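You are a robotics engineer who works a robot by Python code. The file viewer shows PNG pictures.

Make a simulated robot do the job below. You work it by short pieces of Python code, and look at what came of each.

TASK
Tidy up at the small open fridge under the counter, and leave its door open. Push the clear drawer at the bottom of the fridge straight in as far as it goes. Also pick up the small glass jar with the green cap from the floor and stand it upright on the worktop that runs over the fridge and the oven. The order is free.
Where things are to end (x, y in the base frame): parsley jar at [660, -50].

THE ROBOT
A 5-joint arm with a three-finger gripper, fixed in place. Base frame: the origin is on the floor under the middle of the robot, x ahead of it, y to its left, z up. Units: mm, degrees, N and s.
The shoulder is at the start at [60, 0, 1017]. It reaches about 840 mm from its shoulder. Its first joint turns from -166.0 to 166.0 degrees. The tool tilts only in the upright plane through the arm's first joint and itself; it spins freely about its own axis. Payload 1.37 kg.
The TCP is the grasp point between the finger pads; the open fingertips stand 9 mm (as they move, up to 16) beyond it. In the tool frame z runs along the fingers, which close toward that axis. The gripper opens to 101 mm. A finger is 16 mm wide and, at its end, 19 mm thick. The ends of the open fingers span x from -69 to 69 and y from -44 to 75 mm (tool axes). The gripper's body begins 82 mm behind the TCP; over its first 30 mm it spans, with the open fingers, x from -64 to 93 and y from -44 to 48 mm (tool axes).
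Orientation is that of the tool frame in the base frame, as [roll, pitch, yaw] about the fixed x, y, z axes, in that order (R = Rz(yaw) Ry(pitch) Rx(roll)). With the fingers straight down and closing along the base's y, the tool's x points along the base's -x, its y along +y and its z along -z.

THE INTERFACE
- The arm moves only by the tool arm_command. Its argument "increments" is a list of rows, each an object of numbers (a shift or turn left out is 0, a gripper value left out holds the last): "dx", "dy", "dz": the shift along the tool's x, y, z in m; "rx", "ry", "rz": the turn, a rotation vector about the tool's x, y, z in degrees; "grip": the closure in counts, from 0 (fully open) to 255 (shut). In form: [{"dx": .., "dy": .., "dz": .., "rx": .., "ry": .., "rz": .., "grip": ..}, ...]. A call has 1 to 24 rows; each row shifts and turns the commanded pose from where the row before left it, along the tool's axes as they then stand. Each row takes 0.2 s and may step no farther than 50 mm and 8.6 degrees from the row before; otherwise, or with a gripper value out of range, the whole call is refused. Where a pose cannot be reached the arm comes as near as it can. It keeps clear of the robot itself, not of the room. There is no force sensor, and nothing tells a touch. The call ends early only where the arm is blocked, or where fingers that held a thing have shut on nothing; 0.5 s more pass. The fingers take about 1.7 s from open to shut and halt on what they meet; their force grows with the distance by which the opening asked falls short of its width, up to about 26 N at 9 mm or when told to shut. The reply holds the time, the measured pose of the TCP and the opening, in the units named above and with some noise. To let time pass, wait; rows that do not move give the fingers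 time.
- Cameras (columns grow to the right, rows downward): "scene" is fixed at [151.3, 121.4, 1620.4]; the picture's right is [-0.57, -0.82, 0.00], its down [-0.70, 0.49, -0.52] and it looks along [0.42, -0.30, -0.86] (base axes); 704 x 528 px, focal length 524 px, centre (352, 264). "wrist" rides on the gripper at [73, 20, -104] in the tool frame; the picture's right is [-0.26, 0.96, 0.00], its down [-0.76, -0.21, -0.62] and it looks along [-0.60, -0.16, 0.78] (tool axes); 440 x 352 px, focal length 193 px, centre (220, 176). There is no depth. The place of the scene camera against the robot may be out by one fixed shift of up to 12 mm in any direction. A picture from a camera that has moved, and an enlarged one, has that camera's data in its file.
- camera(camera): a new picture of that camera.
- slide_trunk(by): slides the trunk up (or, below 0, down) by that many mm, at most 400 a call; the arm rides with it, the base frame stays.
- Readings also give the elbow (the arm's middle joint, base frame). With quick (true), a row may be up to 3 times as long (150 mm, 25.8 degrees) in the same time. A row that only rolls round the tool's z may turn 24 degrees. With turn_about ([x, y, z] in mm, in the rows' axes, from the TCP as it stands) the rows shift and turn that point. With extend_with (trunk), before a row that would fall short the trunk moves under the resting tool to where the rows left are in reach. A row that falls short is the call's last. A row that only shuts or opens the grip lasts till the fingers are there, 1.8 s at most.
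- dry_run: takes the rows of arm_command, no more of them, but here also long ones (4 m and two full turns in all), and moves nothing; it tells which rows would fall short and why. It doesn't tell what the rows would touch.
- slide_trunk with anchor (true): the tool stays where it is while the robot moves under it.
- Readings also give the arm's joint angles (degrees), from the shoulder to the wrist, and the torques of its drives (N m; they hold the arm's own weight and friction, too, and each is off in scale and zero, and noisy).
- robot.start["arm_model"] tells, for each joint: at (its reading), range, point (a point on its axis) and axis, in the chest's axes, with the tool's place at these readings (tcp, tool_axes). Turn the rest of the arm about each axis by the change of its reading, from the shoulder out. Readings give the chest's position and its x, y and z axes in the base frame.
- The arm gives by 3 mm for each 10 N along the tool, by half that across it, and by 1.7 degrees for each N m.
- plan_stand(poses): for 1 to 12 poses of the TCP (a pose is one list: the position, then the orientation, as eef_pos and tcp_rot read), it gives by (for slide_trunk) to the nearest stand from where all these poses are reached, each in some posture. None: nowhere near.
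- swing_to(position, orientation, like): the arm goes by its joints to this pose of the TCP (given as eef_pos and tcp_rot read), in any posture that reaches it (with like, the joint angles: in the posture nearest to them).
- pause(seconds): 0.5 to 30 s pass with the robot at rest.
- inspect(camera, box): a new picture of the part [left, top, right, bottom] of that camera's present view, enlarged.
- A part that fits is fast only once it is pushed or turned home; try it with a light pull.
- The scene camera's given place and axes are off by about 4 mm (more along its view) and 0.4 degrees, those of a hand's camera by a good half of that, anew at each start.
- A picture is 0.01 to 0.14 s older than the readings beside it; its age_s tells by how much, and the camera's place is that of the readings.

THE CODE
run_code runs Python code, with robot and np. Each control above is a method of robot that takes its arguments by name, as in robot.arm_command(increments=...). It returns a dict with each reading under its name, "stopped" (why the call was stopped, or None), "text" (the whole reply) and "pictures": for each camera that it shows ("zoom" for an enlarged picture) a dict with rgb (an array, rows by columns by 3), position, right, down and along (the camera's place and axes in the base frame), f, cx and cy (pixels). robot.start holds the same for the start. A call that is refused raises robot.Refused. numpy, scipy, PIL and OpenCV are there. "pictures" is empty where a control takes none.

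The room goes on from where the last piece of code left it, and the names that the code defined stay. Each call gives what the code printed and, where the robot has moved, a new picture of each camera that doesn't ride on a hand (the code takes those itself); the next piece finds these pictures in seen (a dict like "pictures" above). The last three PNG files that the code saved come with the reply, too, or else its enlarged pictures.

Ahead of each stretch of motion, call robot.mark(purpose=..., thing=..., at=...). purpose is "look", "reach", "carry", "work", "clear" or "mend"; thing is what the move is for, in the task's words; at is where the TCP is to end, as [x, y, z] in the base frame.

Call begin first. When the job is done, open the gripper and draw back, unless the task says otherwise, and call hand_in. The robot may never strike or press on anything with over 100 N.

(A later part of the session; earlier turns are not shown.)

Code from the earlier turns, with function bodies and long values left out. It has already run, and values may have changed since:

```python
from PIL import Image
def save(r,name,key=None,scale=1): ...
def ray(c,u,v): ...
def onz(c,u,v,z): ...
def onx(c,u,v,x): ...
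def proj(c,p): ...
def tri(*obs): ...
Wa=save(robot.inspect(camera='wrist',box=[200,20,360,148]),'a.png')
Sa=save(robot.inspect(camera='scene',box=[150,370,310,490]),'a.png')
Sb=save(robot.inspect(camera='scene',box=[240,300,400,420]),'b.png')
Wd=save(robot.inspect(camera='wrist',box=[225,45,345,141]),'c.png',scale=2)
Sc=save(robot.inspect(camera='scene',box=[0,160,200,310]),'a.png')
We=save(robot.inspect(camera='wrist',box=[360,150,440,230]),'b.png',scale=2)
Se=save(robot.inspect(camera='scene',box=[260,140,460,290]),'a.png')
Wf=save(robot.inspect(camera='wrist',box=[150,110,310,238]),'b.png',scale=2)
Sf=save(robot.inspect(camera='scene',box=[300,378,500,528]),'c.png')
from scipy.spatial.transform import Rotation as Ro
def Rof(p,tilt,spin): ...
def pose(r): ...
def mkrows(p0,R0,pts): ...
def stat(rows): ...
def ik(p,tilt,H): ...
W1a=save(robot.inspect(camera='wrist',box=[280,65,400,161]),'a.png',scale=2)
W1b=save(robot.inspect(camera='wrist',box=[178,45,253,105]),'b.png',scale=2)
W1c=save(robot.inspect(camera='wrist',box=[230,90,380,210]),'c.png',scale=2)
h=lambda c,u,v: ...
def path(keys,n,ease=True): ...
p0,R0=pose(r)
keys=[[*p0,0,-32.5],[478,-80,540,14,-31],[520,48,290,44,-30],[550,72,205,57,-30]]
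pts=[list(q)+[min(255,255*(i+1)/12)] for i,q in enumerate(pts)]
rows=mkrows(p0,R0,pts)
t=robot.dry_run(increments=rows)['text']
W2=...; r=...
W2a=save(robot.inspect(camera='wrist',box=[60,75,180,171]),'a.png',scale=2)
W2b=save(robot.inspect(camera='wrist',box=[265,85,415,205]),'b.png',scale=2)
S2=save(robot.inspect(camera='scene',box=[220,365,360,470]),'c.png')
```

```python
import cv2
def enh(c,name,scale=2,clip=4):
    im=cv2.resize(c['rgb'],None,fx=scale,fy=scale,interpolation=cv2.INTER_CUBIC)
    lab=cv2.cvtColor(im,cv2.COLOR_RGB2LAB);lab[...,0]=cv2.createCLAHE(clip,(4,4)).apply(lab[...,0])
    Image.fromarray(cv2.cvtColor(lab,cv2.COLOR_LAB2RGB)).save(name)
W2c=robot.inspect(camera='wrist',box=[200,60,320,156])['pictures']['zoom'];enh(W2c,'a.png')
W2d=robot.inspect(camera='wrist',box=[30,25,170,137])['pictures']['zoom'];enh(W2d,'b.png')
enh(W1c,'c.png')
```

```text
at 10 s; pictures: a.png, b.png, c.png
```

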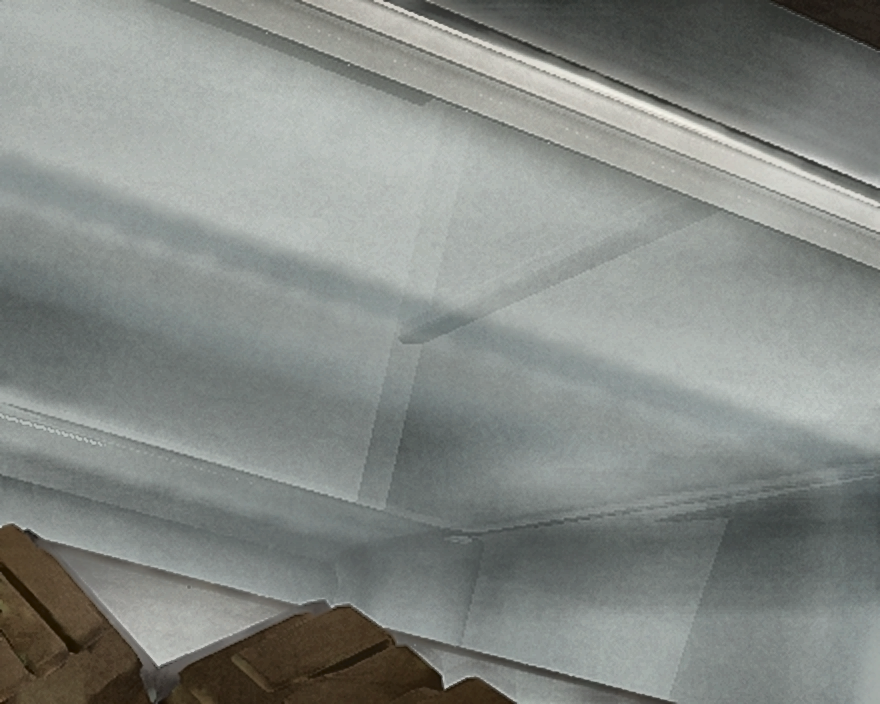

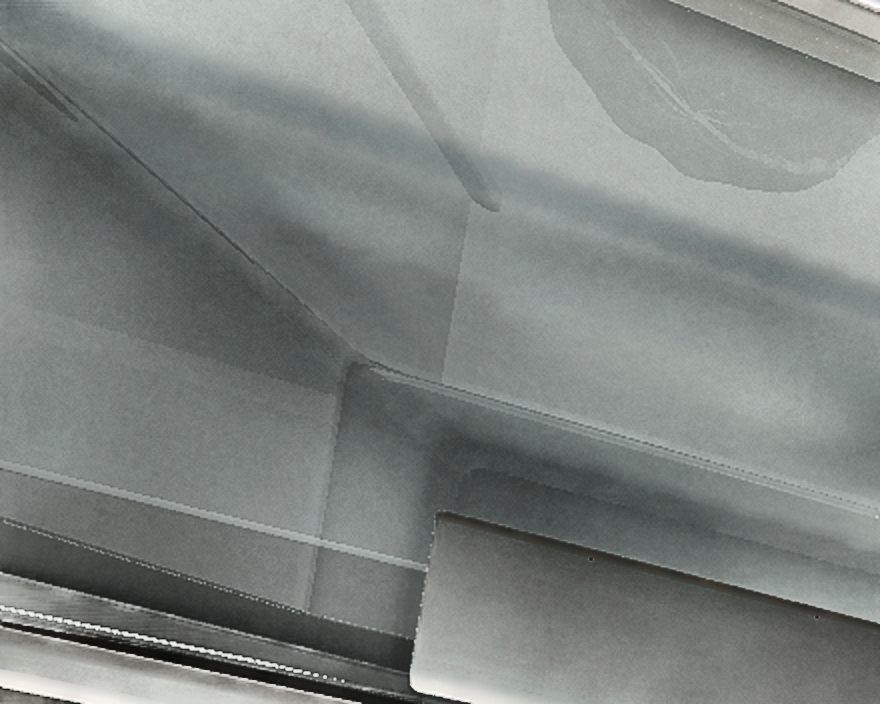

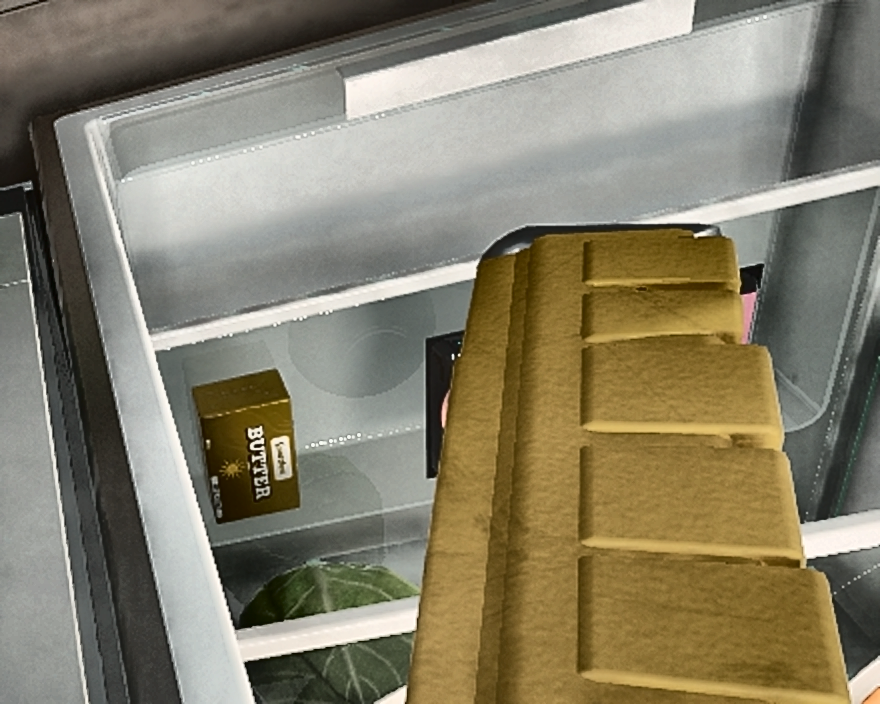

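```python
p0,R0=pose(r)
pts=[[553,73,195,57,-30],[565,76,186,57,-30],[578,78,182,57,-30]]+[[x,78,182,57,-30] for x in (587,594,602,612,624,636,648,660,671,681,688)]
rows=mkrows(p0,R0,pts);print(stat(rows))
t=robot.dry_run(increments=rows)['text'];print(t)
robot.mark(purpose='reach',thing='clear drawer',at=[590,78,182])
robot.mark(purpose='work',thing='clear drawer',at=[710,78,182])
r=robot.arm_command(increments=rows);print(r['text'])
last=pts[-1]
W3=save(robot.camera(camera='wrist'),'a.png',scale=2)
S3=save(robot.inspect(camera='scene',box=[150,300,370,465]),'c.png')
```

```text
[(10, 0.2), (15, 0.1), (14, 0.0), (9, 0.1), (7, 0.1), (8, 0.1), (10, 0.1), (12, 0.2), (12, 0.2), (12, 0.2), (12, 0.1), (11, 0.1), (10, 0.1), (7, 0.1)]
every row is in reach
time_s: 12.6
eef_pos: [688.3, 79.1, 182.9]
tcp_rot: [-142.4, 46.3, -126.0]
gripper_width: 0.0
joint angles: [-7.1, 94.3, 0.0, 70.5, 0.0, -41.7, -30.2]
joint torques: [0.92, -15.04, -0.3, -5.67, -0.02, -1.09, 0.03]
elbow: [393.2, 41.7, 555.8]
joints allow a turn about the tool's z of: [200.0, -140.0]
trunk travel left (down, up): [-16.0, 574.0]
chest position: [0.8, 0.4, 616.5]
chest axes: [[1.0, 0.0002, -0.0002], [-0.0002, 1.0, -0.0009], [0.0002, 0.0009, 1.0]]
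at 13 s; pictures: scene, a.png, c.png
```

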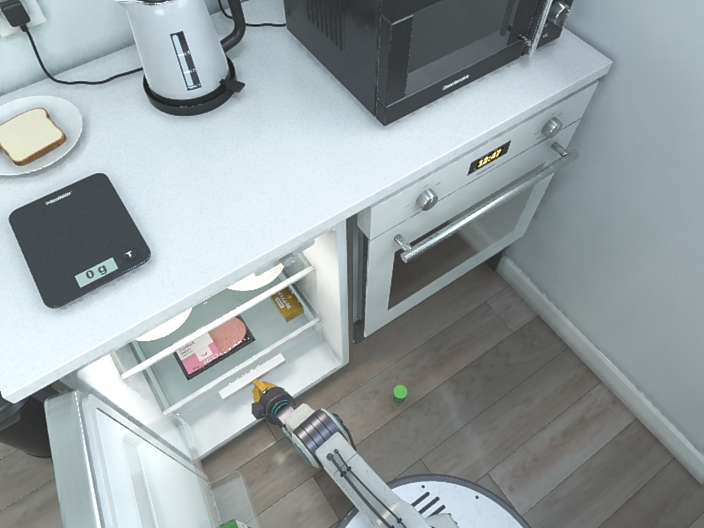

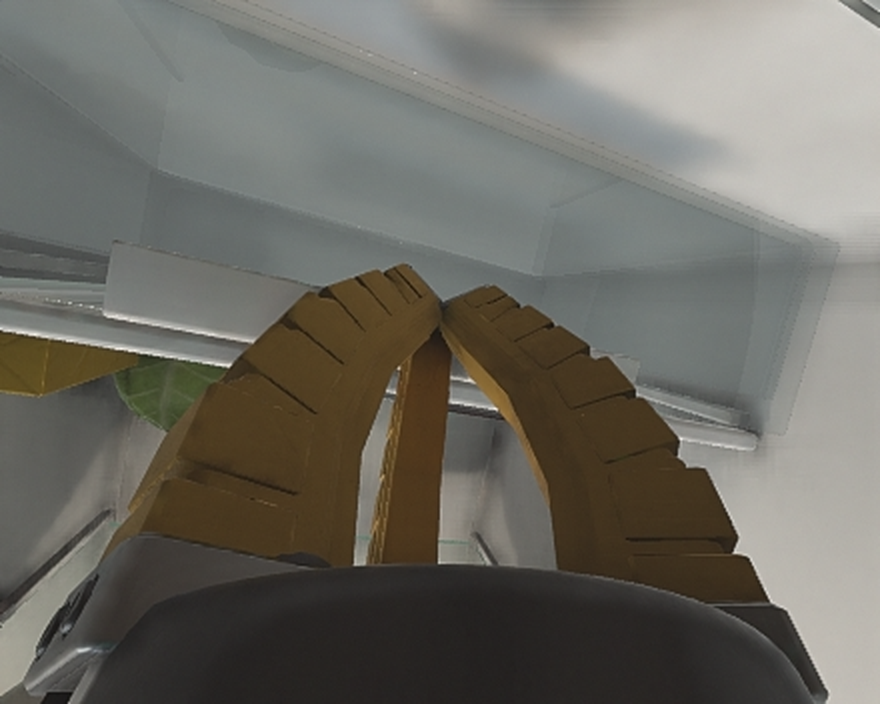

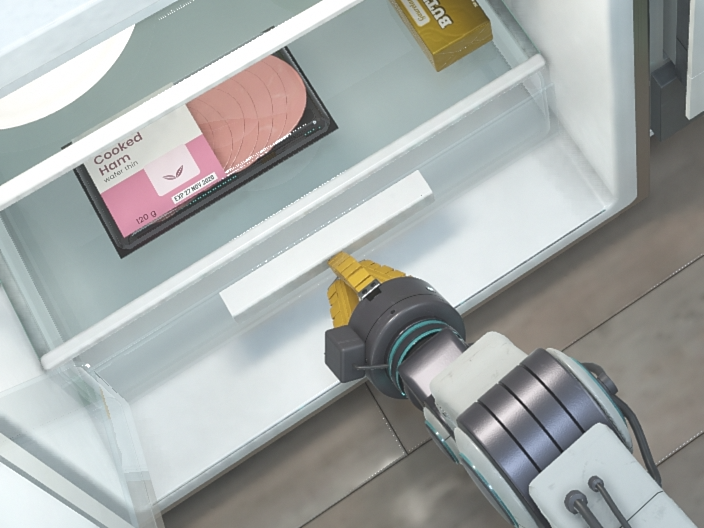

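```python
print(onz(S3,219,294,207),onz(S3,418,170,207))
print(onz(*h(W3,113,240),176.8),onz(*h(W3,104,315),200.8))
def ony(c,u,v,y):
    o,d=ray(c,u,v); return o+d*(y-o[1])/d[1]
print(ony(*h(W3,113,240),-20),ony(*h(W3,104,315),-20),ony(*h(W3,640,359),182))
print('shelf end',tri(h(W1a,803,372),h(W3,756,436)))
BOX=[210,330,330,420]
Z3=save(robot.inspect(camera='scene',box=BOX),'c.png')
```

```text
[725.37545938 168.79676765 207.        ] [725.01778408 -29.16723697 207.        ]
[703.92111367 -19.60271788 176.8       ] [716.212139   -24.69639905 200.8       ]
[704.76297996 -20.         176.78099502] [706.15957097 -20.         199.39571106] [712.22858658 182.         176.00551352]
shelf end (array([756.4, 335.2, 208.4]), [0.6, 0.6])
at 13 s; pictures: c.png
```

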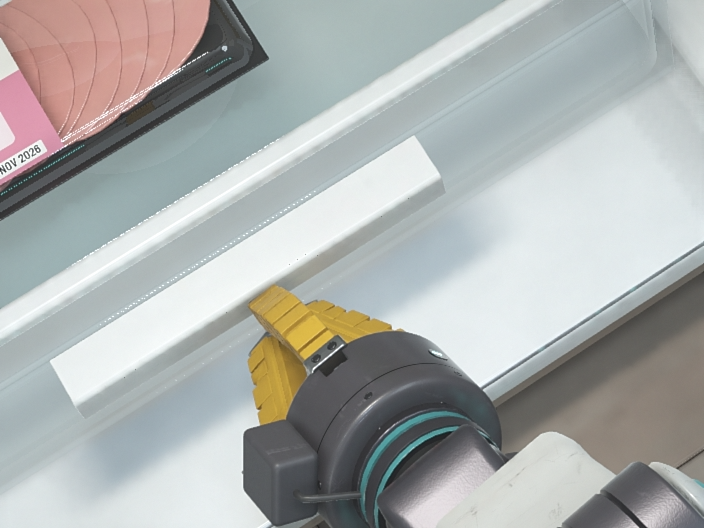

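```python
def rect(c,z=207,x0=680,x1=800,y0=-60,y1=200,res=0.25):
    X,Y=np.meshgrid(np.arange(x0,x1,res),np.arange(y0,y1,res))
    Q=np.stack([X,Y,np.full_like(X,z)],-1)-c['position'];d=Q@c['along']
    u=c['cx']+c['f']*(Q@c['right'])/d;v=c['cy']+c['f']*(Q@c['down'])/d
    return cv2.remap(c['rgb'],u.astype('f4'),v.astype('f4'),cv2.INTER_LINEAR)
def hfront(c):
    g=rect(c)[...,0].astype(float)
    pr=g[int((-20+60)*4):int((30+60)*4)].mean(0)-g[int((-58+60)*4):int((-42+60)*4)].mean(0)
    pr=np.convolve(pr,np.ones(5)/5,'same')
    i=np.argmax(pr>0.6*pr.max()); return 680+i*0.25
hp=hfront(Z3);print('start',hp)
robot.mark(purpose='work',thing='clear drawer',at=[715,78,182])
for k in range(3):
    x=last[0]
    pts=[[x+6,78,182,57,-30],[x+12,78,182,57,-30]] if k==0 else [[x+5,78,182,57,-30],[x+10,78,182,57,-30]]
    rows=mkrows(last[:3],Rof(last,57,-30),pts)
    r=robot.arm_command(increments=rows);last=pts[-1]
    Z=save(robot.inspect(camera='scene',box=BOX),'c.png');hn=hfront(Z)
    print(last[0],r['eef_pos'],r['tcp_rot'],r['joint torques'],r['stopped'],hn,hn-hp)
    moved=hn-hp;hp=hn
    if r['stopped'] or moved<(last[0]-x)-2.5: break
W4=save(robot.camera(camera='wrist'),'a.png',scale=2)
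```

```text
start 701.0
700 [700.8, 79.5, 182.2] [-142.1, 46.3, -126.0] [1.5, -14.29, -0.44, -5.01, -0.03, -0.8, -0.01] None 713.0 12.0
710 [704.6, 79.0, 181.8] [-142.1, 46.6, -126.1] [4.35, -17.91, -0.37, -11.31, -0.05, -1.66, 0.08] None 716.0 3.0
at 14 s; pictures: scene, c.png, a.png
```

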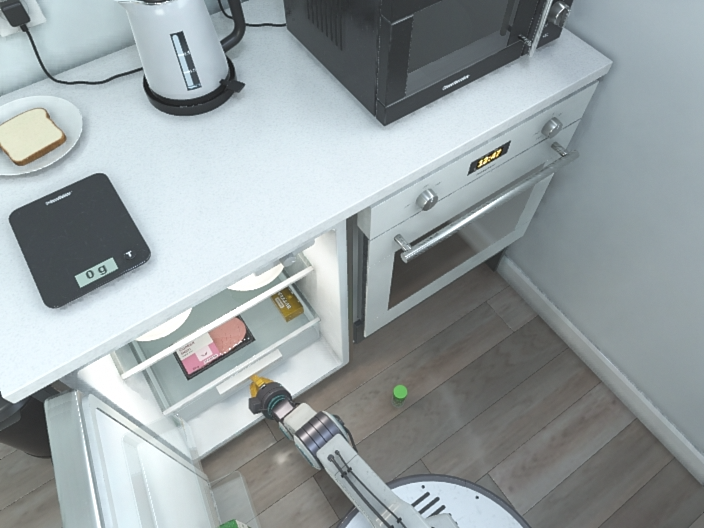

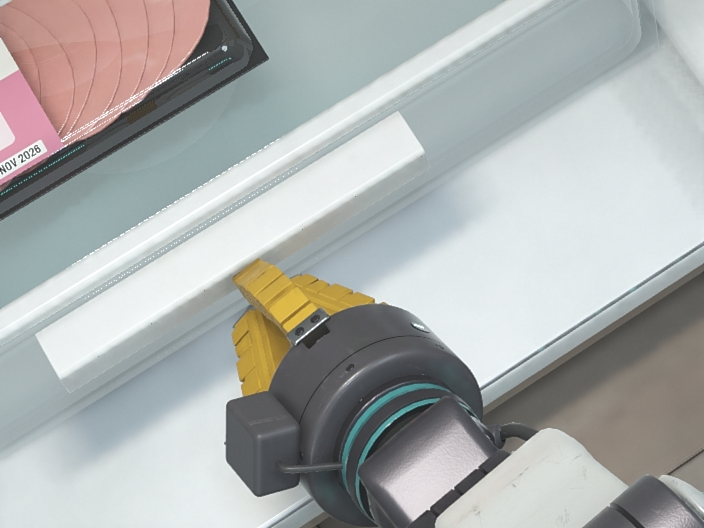

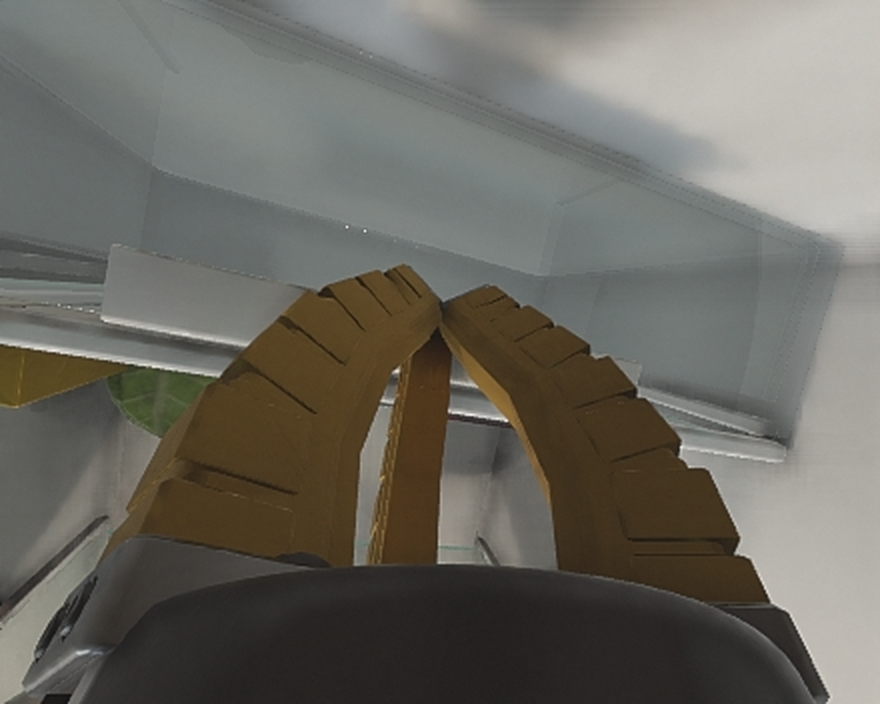

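```python
pts=[[714,78,182,57,-30]]
r=robot.arm_command(increments=mkrows(last[:3],Rof(last,57,-30),pts));last=pts[-1]
Z=save(robot.inspect(camera='scene',box=BOX),'c.png');hn=hfront(Z)
print(r['text'],r['stopped'],hn)
save(robot.inspect(camera='wrist',box=[340,160,440,240]),'a.png',scale=2)
save(robot.inspect(camera='scene',box=[275,300,355,360]),'b.png')
```

```text
time_s: 14.6
eef_pos: [706.8, 79.4, 180.7]
tcp_rot: [-141.8, 46.4, -125.9]
gripper_width: 0.0
joint angles: [-6.9, 96.6, 0.0, 63.4, 0.0, -37.1, -30.3]
joint torques: [6.54, -19.93, -0.48, -13.33, -0.04, -2.22, 0.12]
elbow: [389.5, 38.2, 542.3]
joints allow a turn about the tool's z of: [200.0, -140.0]
trunk travel left (down, up): [-16.0, 574.0]
chest position: [-0.0, 0.4, 616.6]
chest axes: [[1.0, 0.0004, 0.0007], [-0.0004, 1.0, -0.0009], [-0.0007, 0.0009, 1.0]] None 716.0
at 15 s; pictures: scene, c.png, a.png, b.png
```

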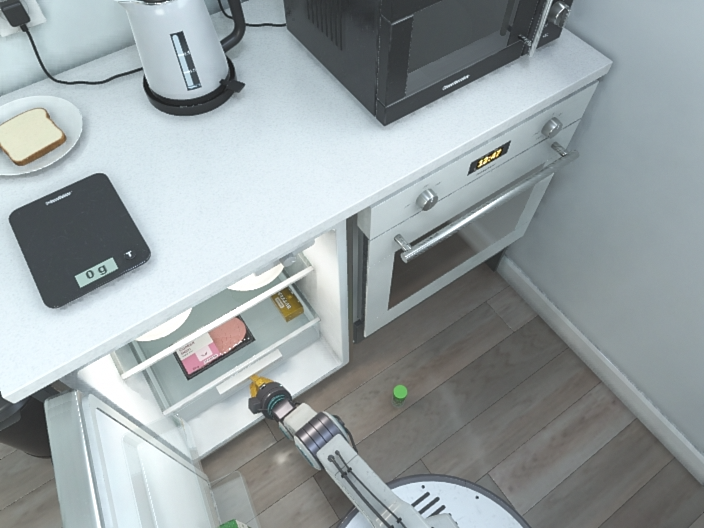

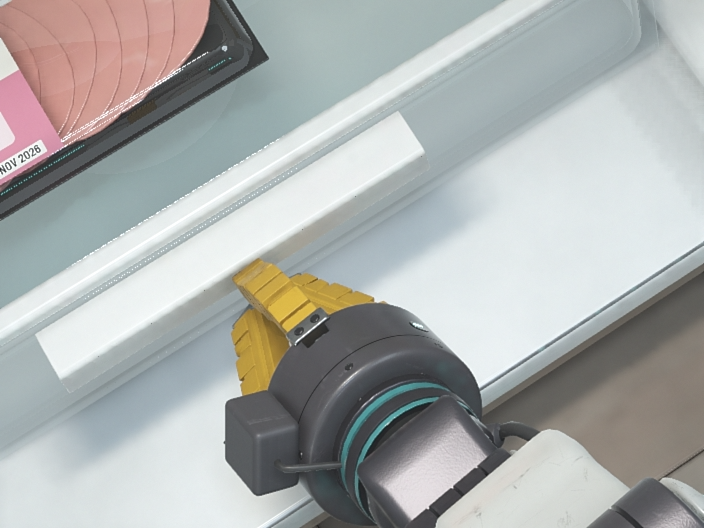

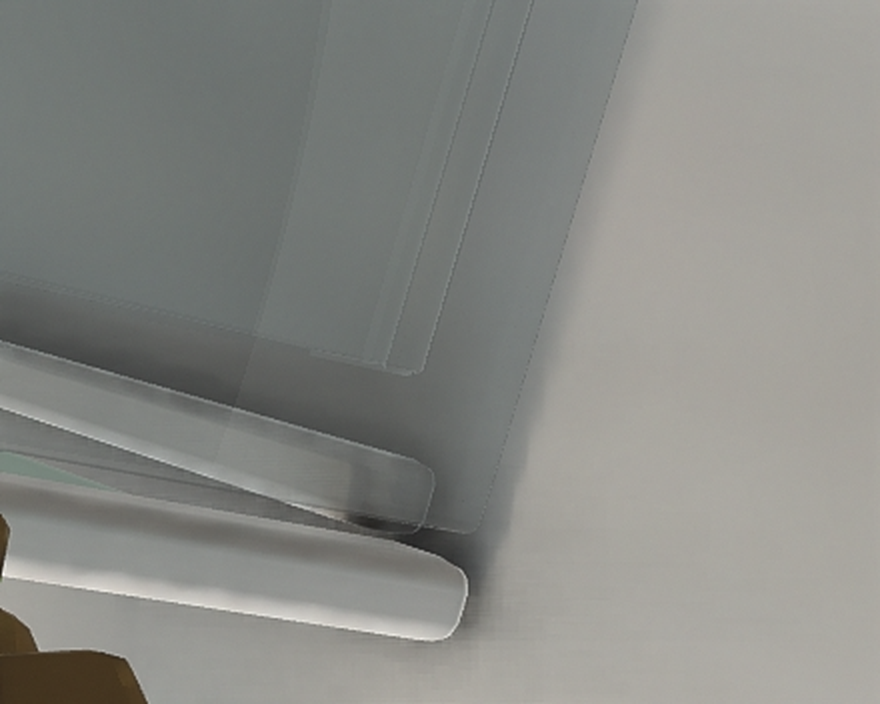

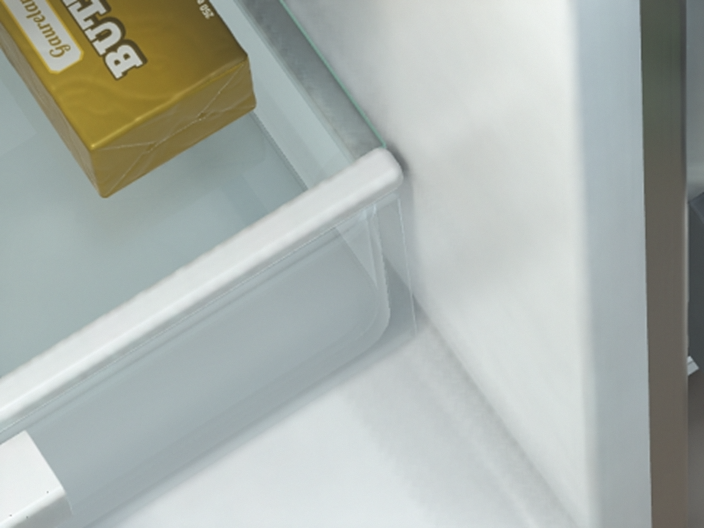

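```python
keys=[[714,78,182,57,-30],[655,76,190,55,-30],[565,35,205,40,-30],[500,-110,205,16,-30],[473,-230,185,4,-30],[467,-260,155,2,-30]]
pts=path(keys,17)
pts=[list(q)+[255 if i<3 else max(30,255-(i-2)*25)] for i,q in enumerate(pts)]
for q in pts: print(np.round(q),ik(q,q[3],617))
rows=mkrows(last[:3],Rof(last,57,-30),pts);print(stat(rows))
t=robot.dry_run(increments=rows)['text'];print(t)
print([ (t_,ik([660,-50,z],t_,1190)) for t_ in (0,2,3,4) for z in (985,1030)])
if t.startswith('every row'):
    robot.mark(purpose='reach',thing='small glass jar with the green cap',at=[469,-261,80])
    r=robot.arm_command(increments=rows);print(r['text']);last=pts[-1]
    W5=save(robot.camera(camera='wrist'),'a.png',scale=2)
    Z=save(robot.inspect(camera='scene',box=BOX),'c.png');print(hfront(Z))
```

```text
[703.  78. 183.  57. -30. 255.] (array([ 95.5,  65.6, -38.1]), 545)
[681.  77. 186.  56. -30. 255.] (array([ 92.9,  73.6, -42.8]), 525)
[650.  76. 191.  55. -30. 255.] (array([ 89.6,  83.7, -48. ]), 497)
[618.  67. 197.  51. -30. 230.] (array([ 85.6,  93.3, -49.7]), 467)
[587.  52. 203.  45. -30. 205.] (array([ 81.4, 101. , -47.5]), 440)
[564.  34. 205.  40. -30. 180.] (array([ 78.3, 105.6, -43.5]), 424)
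[546.  11. 205.  35. -30. 155.] (array([ 76.2, 107.7, -38.5]), 415)
[532. -18. 205.  29. -30. 130.] (array([ 74.3, 108.4, -32. ]), 413)
[519. -50. 205.  24. -30. 105.] (array([ 72.9, 107.7, -24.7]), 416)
[508. -84. 205.  19. -30.  80.] (array([ 72. , 105.7, -17.1]), 423)
[ 498. -115.  205.   15.  -30.   55.] (array([ 71.6, 103. , -10. ]), 433)
[ 490. -147.  203.   12.  -30.   30.] (array([72. , 99.1, -2.8]), 447)
[ 483. -180.  198.    8.  -30.   30.] (array([73.4, 93.8,  4.4]), 465)
[ 477. -211.  191.    6.  -30.   30.] (array([75.6, 87.8, 11.2]), 485)
[ 471. -238.  180.    3.  -30.   30.] (array([78.5, 81.4, 16.7]), 504)
[ 468. -253.  164.    2.  -30.   30.] (array([81.9, 76.1, 19.6]), 519)
[ 467. -260.  155.    2.  -30.   30.] (array([83.8, 73.1, 21. ]), 526)
[(11, 0.1), (22, 0.6), (32, 1.6), (34, 3.9), (35, 5.8), (30, 5.8), (28, 5.7), (32, 6.3), (35, 6.6), (35, 6.4), (33, 5.8), (33, 5.6), (34, 5.4), (32, 4.7), (29, 3.8), (22, 2.0), (12, 0.9)]
every row is in reach
[(0, (array([76.7, 23.7, 79.6]), 603)), (0, (None, np.float64(606.7207018060287))), (2, (array([71.7, 35.1, 71.2]), 595)), (2, (array([69.4, 30.6, 78. ]), 599)), (3, (array([70., 39., 68.]), 591)), (3, (array([67.3, 35.2, 74.4]), 594)), (4, (array([68.6, 42.3, 65.1]), 586)), (4, (array([65.6, 39.1, 71.3]), 590))]
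time_s: 18.4
eef_pos: [469.2, -261.2, 154.1]
tcp_rot: [-179.2, 1.6, 177.7]
gripper_width: 86.9
joint angles: [32.3, 84.2, 0.0, 71.8, 0.0, 22.2, -30.0]
joint torques: [-0.34, -14.97, -0.42, -4.08, -0.06, -0.14, -0.03]
elbow: [344.3, -184.1, 615.9]
joints allow a turn about the tool's z of: [200.0, -140.0]
trunk travel left (down, up): [-16.0, 574.0]
chest position: [0.7, -0.3, 616.5]
chest axes: [[1.0, 0.0, -0.0002], [0.0, 1.0, 0.0001], [0.0002, -0.0001, 1.0]]
716.0
at 18 s; pictures: scene, a.png, c.png
```

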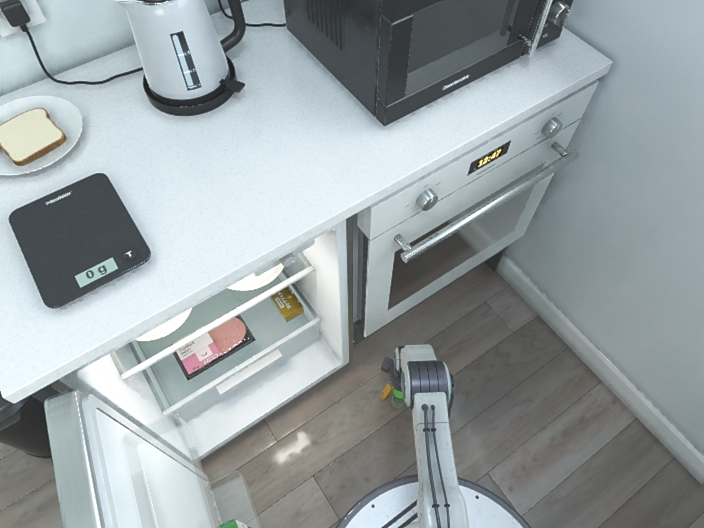

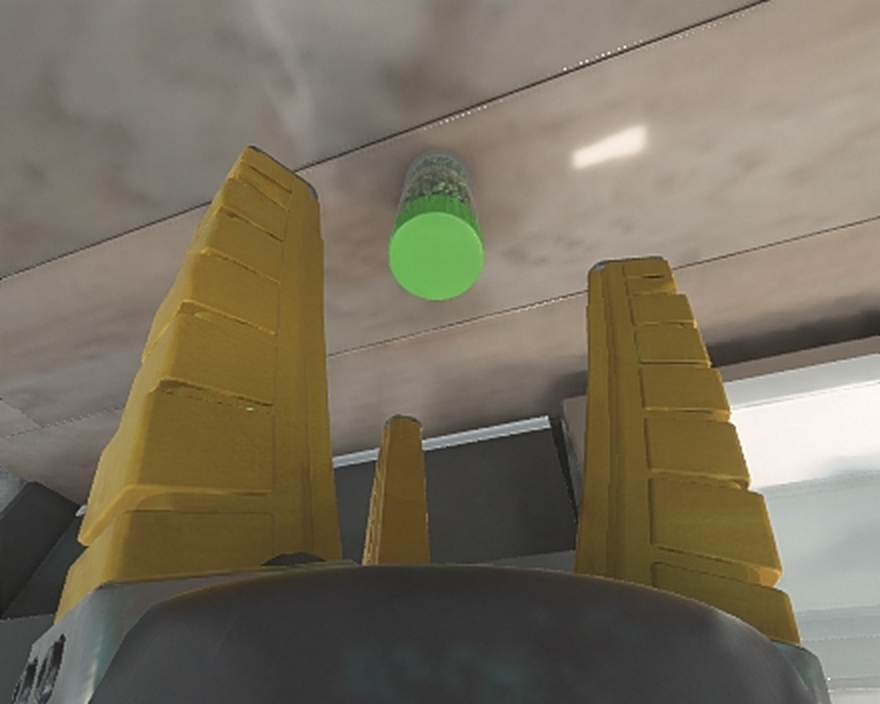

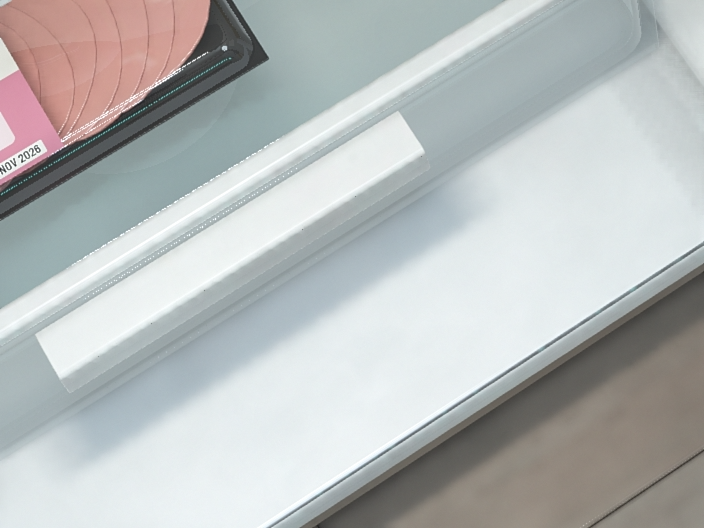

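```python
W5a=save(robot.inspect(camera='wrist',box=[163,68,273,156]),'a.png',scale=2)
```

```text
at 18 s; pictures: a.png
```

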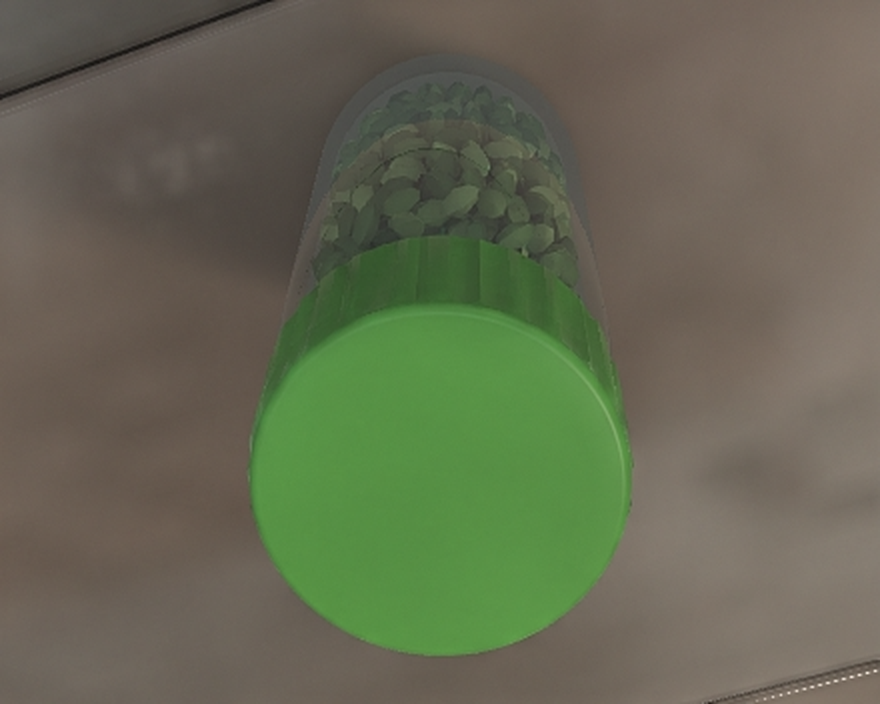

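```python
def circ(P):
    P=np.array(P)[:,:2];A=np.c_[2*P,np.ones(len(P))];s_=np.linalg.lstsq(A,(P**2).sum(1),rcond=None)[0]
    return s_[:2].round(1),round(2*np.sqrt(s_[2]+s_[0]**2+s_[1]**2),1)
cap=[(250,480),(632,484),(441,656),(441,304),(300,598),(583,598)]
for z in (80,85,90,95,100): print(z,circ([onz(*h(W5a,*q),z) for q in cap]),onz(*h(W1b,417,337),z).round(1))
print('foot near',onz(*h(W5a,447,54),1),circ([onz(*h(W5a,*q),1) for q in [(447,54),(335,118),(565,130),(380,70),(520,77)]]))
# adjust the cameras' mounting errors from points seen in several views
from scipy.optimize import least_squares
OBS={'hLi':[(Sa,372,220),h(Wd,602,203),h(W1a,498,222)],
'hRi':[(Sa,651,41),h(Wd,313,284),h(W1a,68,333)],
'hRt':[h(W1a,66,283),h(W2a,258,440)],
'hRb':[h(W1a,53,270),h(W2a,290,230),(S2,416,121)],
'hLb':[h(W1a,481,156),h(W2b,186,422),(S2,103,325)],
'ham':[(Sa,166,47),h(Wd,686,419),h(W1a,587,513)],
'hamR':[(Sb,70,176),h(Wd,395,492),h(W1a,166,607)],
'butter':[h(W1c,291,397),h(W2a,187,677),(Sb,197,73),h(W3,38,397)],
'floor':[(Sa,560,317),h(Wd,423,90),h(W1a,201,40)],
'T':[(Sc,455,329),h(We,612,176)],'d1':[(Sc,397,343),h(We,694,179)],'d2':[(Sc,416,380),h(We,726,108)],
'knob':[(Se,603,219),h(Wf,226,216)],'gap':[(Se,384,352),h(Wf,466,150)],
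'jar':[(Sf,353,47),(Wa,42,105),h(W1b,417,337),(W5a,*proj(W5a,[*circ([onz(*h(W5a,*q),88) for q in cap])[0],88]))]}
def isS(c): return abs(c['position'][2]-1620.4)<0.2
def corr(c,x):
    c=dict(c);B=np.c_[c['right'],c['down'],c['along']]
    e=x[0:6] if isS(c) else x[6:12]
    c['position']=np.array(c['position'])+B@e[:3];B=B@Ro.from_rotvec(e[3:],degrees=True).as_matrix()
    c['right'],c['down'],c['along']=B.T;return c
names=list(OBS)
def res(x):
    out=list(x[:3]/7)+list(x[3:6]/0.3)+list(x[6:9]/2)+list(x[9:12]/0.2)
    for i,n in enumerate(names):
        p=x[12+3*i:15+3*i]
        for c,u,v in OBS[n]:
            o,d=ray(corr(c,x),u,v);q=p-o;L=q@d
            sg=0.0006*L+0.3 if isS(c) else 0.0013*L+0.6
            out+=list((q-d*L)/sg)
        if n=='floor': out.append(p[2]/0.5)
    return np.array(out)
def solve():
    global names
    names=list(OBS)
    x0=np.r_[np.zeros(12),np.concatenate([tri(*OBS[n])[0] for n in names])]
    so=least_squares(res,x0);C=np.sqrt(np.diag(np.linalg.inv(so.jac.T@so.jac)))
    print(so.cost,so.x[:12].round(2))
    for i,n in enumerate(names): print(n,so.x[12+3*i:15+3*i].round(1),C[12+3*i:15+3*i].round(1))
    return so.x
X=solve()
```

```text
80 (array([ 480.6, -264.5]), np.float64(47.5)) [ 472.3 -262.4   80. ]
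85 (array([ 478.2, -263.6]), np.float64(46.2)) [ 471.4 -262.    85. ]
90 (array([ 475.9, -262.8]), np.float64(44.9)) [ 470.6 -261.7   90. ]
95 (array([ 473.5, -261.9]), np.float64(43.5)) [ 469.8 -261.3   95. ]
100 (array([ 471.2, -261.1]), np.float64(42.2)) [ 468.9 -260.9  100. ]
foot near [ 449.46032373 -254.66902193    1.        ] (array([ 469.3, -261.1]), np.float64(42.0))
6.05984819875588 [-4.32 -5.49 -5.05 -0.12 -0.17  0.05 -1.11 -0.18  2.7   0.03 -0.03  0.03]
hLi [640.4 177.2 202.8] [2.7 2.4 4.9]
hRi [639.3 -22.5 203.3] [2.9 2.2 5.9]
hRt [616.  -21.  200.6] [2.2 2.  1.8]
hRb [616.3 -21.2 176.8] [1.9 2.  1.7]
hLb [616.9 177.8 176.9] [1.7 2.2 1.7]
ham [802.8 231.7 221.4] [3.4 2.7 4.9]
hamR [800.9  17.5 222.2] [3.5 2.3 5.4]
butter [799.6 -83.2 257.7] [1.7 2.1 1.9]
floor [577.7 110.3   0. ] [2.1 2.2 0.5]
T [715.6 162.5 932.9] [3.7 3.2 3.7]
d1 [725.3 186.7 930.6] [3.8 3.3 3.7]
d2 [702.1 187.1 930.4] [3.6 3.3 3.7]
knob [ 579.7 -352.9  826.3] [ 6.   4.9 10.6]
gap [ 608.5 -228.8  766. ] [4.2 2.6 7.3]
jar [ 467.5 -261.2  107.6] [2.8 2.3 6.3]
at 18 s; pictures: none, as the robot has not moved
```

```python
last=[469.2,-261.2,154.1,2,-30]
pts=[[469.3,-261,z,2,-30,g] for z,g in ((143,30),(122,35),(98,45),(79,55),(70,65))]
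rows=mkrows(last[:3],Rof(last,2,-30),pts)+[{'grip':255}]
robot.mark(purpose='reach',thing='small glass jar with the green cap',at=[469,-261,70])
r=robot.arm_command(increments=rows);print(r['text'],r['stopped']);last=pts[-1];rg=r
W6=save(robot.camera(camera='wrist'),'a.png',scale=2)
S6=save(robot.inspect(camera='scene',box=[350,350,450,425]),'c.png')
```

```text
time_s: 21.1
eef_pos: [471.3, -258.8, 72.5]
tcp_rot: [-179.1, 1.6, 177.8]
gripper_width: 32.1
joint angles: [32.3, 99.7, 0.0, 53.2, 0.0, 25.2, -30.0]
joint torques: [-0.26, -14.27, -0.34, -4.93, -0.04, -0.09, 0.04]
elbow: [336.8, -172.6, 527.4]
joints allow a turn about the tool's z of: [200.0, -140.0]
trunk travel left (down, up): [-16.0, 574.0]
chest position: [0.7, -0.2, 616.5]
chest axes: [[1.0, 0.0, -0.0001], [0.0, 1.0, 0.0001], [0.0001, -0.0001, 1.0]] None
at 21 s; pictures: scene, a.png, c.png
```

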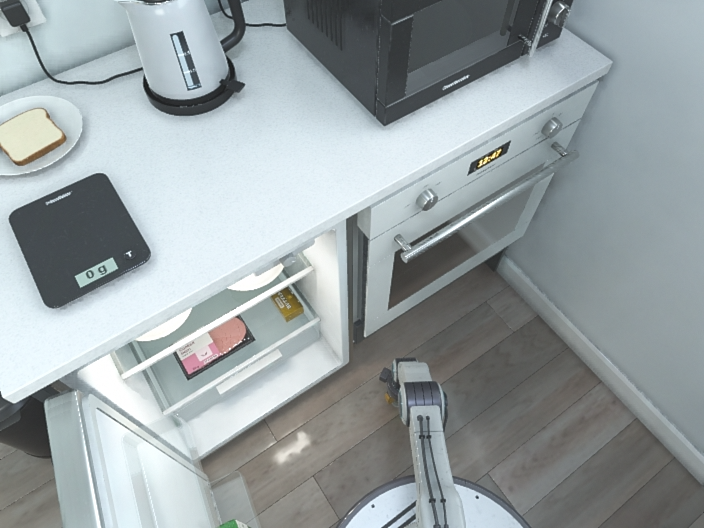

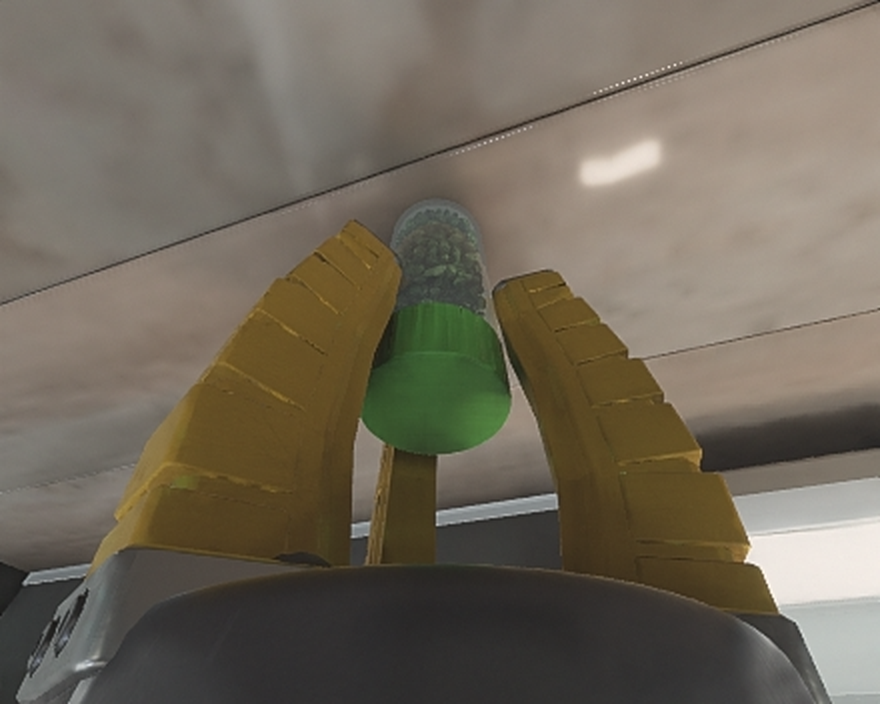

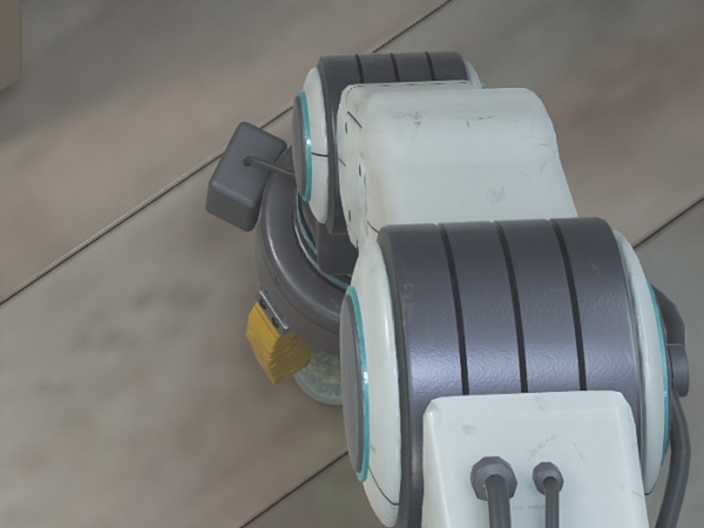

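```python
W6a=save(robot.inspect(camera='wrist',box=[128,92,308,236]),'b.png',scale=2)
last=[470.5,-259.5,72,2,-30]
keys=[last,[470,-255,135,2,-30],[476,-170,310,2,-30],[480,-50,470,2,-30]]
pts=path(keys,14)
rows=mkrows(last[:3],Rof(last,2,-30),pts);print(stat(rows),[ik(q,2,617)[0] for q in pts[-2:]])
t=robot.dry_run(increments=rows)['text'];print(t)
if t.startswith('every row'):
    robot.mark(purpose='carry',thing='small glass jar with the green cap',at=[660,-50,982])
    r=robot.arm_command(increments=rows);print(r['text'],r['stopped']);last=pts[-1]
    W7=save(robot.camera(camera='wrist'),'a.png',scale=2)
    W7a=save(robot.inspect(camera='wrist',box=[128,92,308,236]),'c.png',scale=2)
```

```text
[(13, 0.0), (26, 0.2), (37, 0.5), (37, 1.1), (39, 1.8), (39, 2.2), (39, 2.4), (38, 2.4), (38, 2.5), (38, 2.7), (38, 3.0), (38, 3.2), (26, 2.3), (13, 1.2)] [array([ 34.5, 105.7,  37.8]), array([ 33.3, 105.4,  39.2])]
every row is in reach
time_s: 24.3
eef_pos: [481.4, -50.9, 469.9]
tcp_rot: [-179.1, 1.6, -157.1]
gripper_width: 31.7
joint angles: [6.8, 33.5, 0.0, 105.0, 0.0, 39.6, -29.7]
joint torques: [-0.42, -11.47, -0.08, -6.53, 0.0, 0.01, 0.02]
elbow: [272.0, -26.3, 876.4]
joints allow a turn about the tool's z of: [200.0, -140.0]
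trunk travel left (down, up): [-16.0, 574.0]
chest position: [0.7, 0.1, 616.5]
chest axes: [[1.0, 0.0, -0.0001], [0.0, 1.0, -0.0005], [0.0001, 0.0005, 1.0]] None
at 24 s; pictures: scene, b.png, a.png, c.png
```

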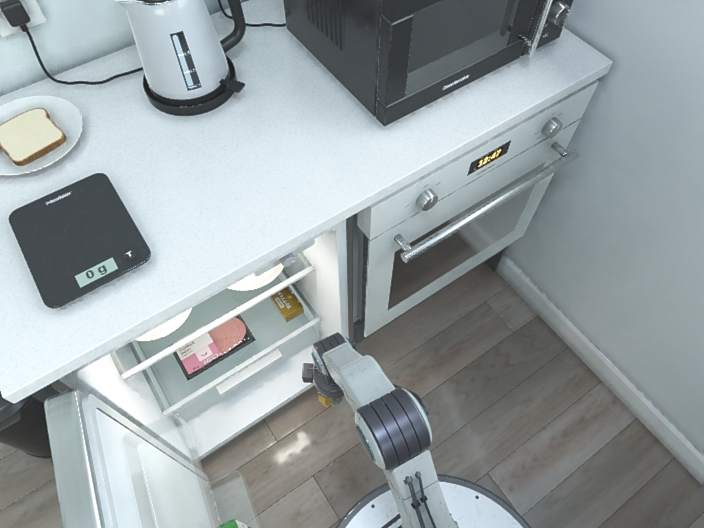

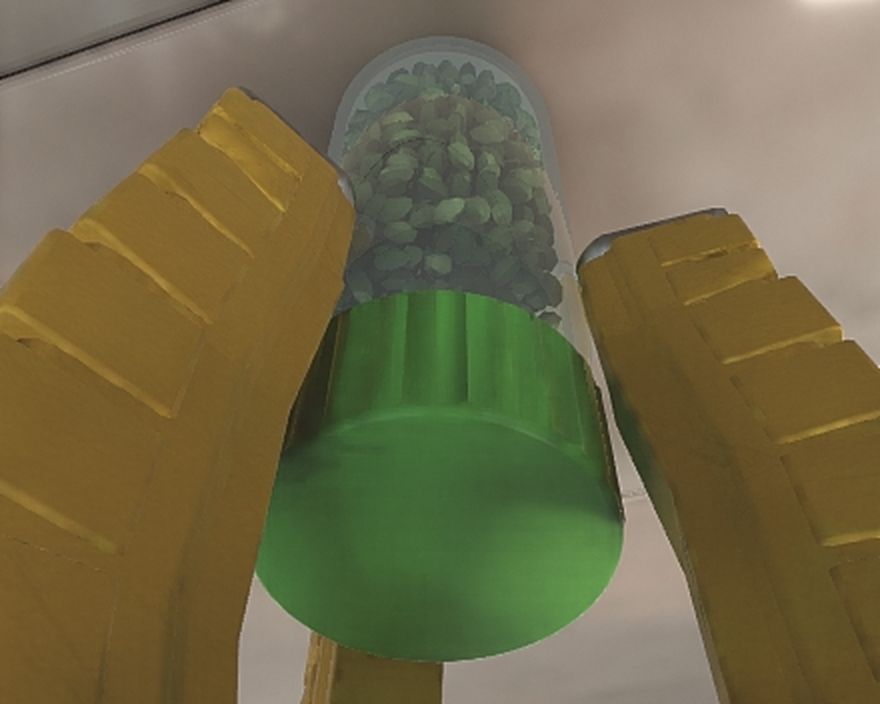

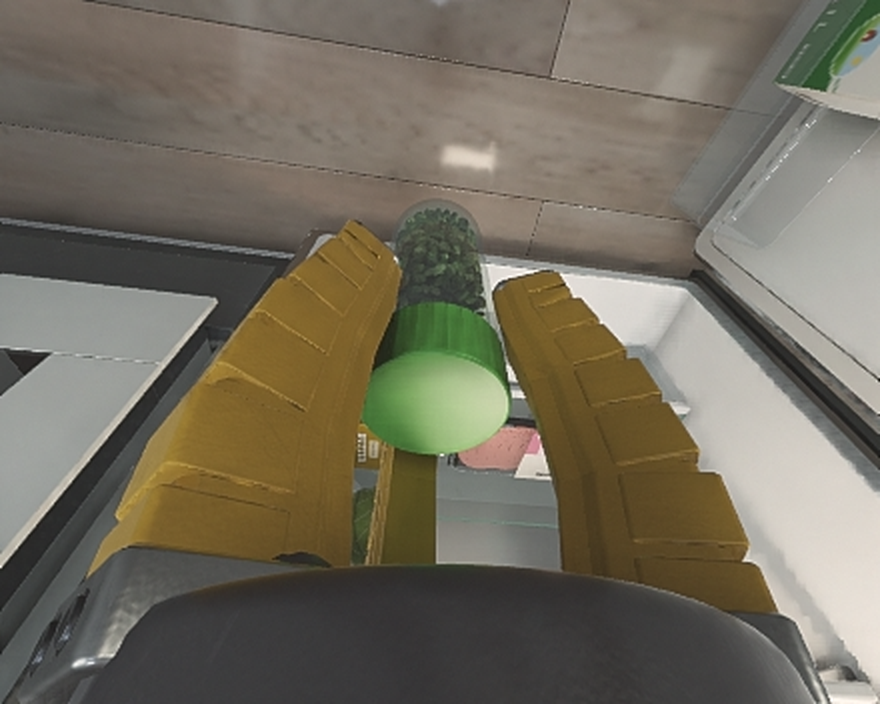

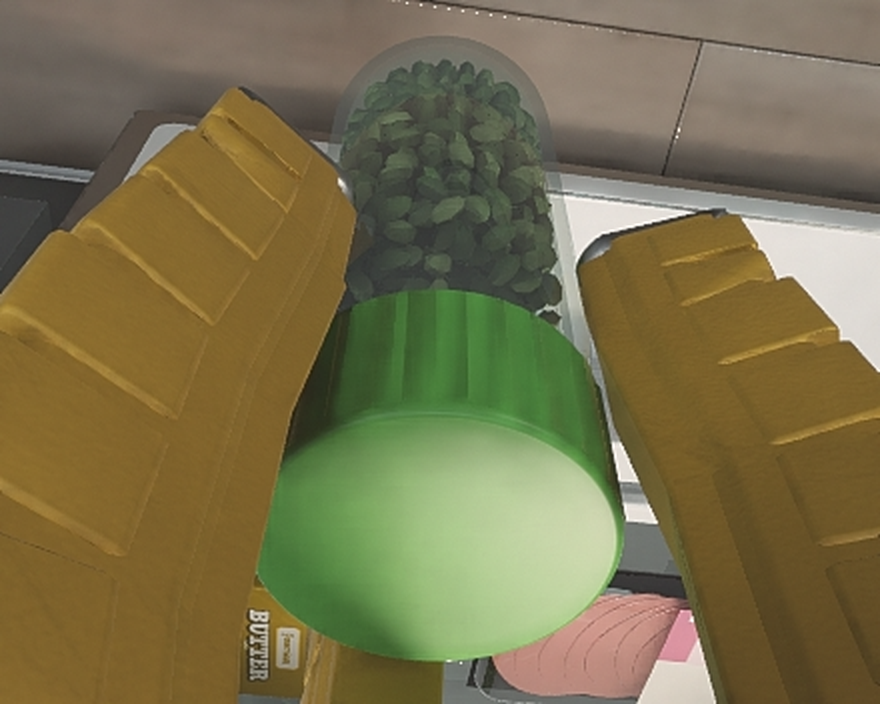

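```python
robot.mark(purpose='carry',thing='small glass jar with the green cap',at=[660,-50,982])
r=robot.slide_trunk(by=400);print(r['text'],r['stopped'])
W8=save(robot.camera(camera='wrist'),'a.png',scale=2)
W8L=robot.inspect(camera='wrist',box=[0,230,120,326])['pictures']['zoom']
W8R=robot.inspect(camera='wrist',box=[320,250,440,346])['pictures']['zoom']
W8M=robot.inspect(camera='wrist',box=[190,210,300,298])['pictures']['zoom']
if not r['stopped']:
    r=robot.slide_trunk(by=168);print(r['text'],r['stopped'])
    W9=save(robot.camera(camera='wrist'),'b.png',scale=2)
```

```text
time_s: 29.6
eef_pos: [480.1, -48.9, 868.3]
tcp_rot: [-179.1, 1.6, -157.2]
gripper_width: 31.7
joint angles: [6.8, 33.5, 0.0, 105.2, 0.0, 39.4, -29.6]
joint torques: [0.14, -11.46, -0.35, -6.26, -0.04, -0.03, -0.04]
elbow: [272.1, -25.8, 1280.5]
trunk travel left (down, up): [-416.0, 174.0]
chest position: [-0.9, -0.3, 1015.7]
chest axes: [[1.0, 0.0, -0.0001], [0.0, 1.0, -0.0005], [0.0001, 0.0005, 1.0]] None
time_s: 32.3
eef_pos: [480.6, -48.1, 1036.5]
tcp_rot: [-179.1, 1.6, -157.1]
gripper_width: 31.7
joint angles: [6.7, 33.5, 0.0, 105.2, 0.0, 39.4, -29.5]
joint torques: [0.03, -11.73, -0.33, -6.32, -0.08, -0.03, -0.02]
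elbow: [275.5, -25.2, 1446.2]
trunk travel left (down, up): [-584.0, 6.0]
chest position: [0.1, 1.0, 1185.4]
chest axes: [[1.0, 0.0, -0.0001], [0.0, 1.0, -0.0006], [0.0001, 0.0006, 1.0]] None
at 32 s; pictures: scene, a.png, b.png
```

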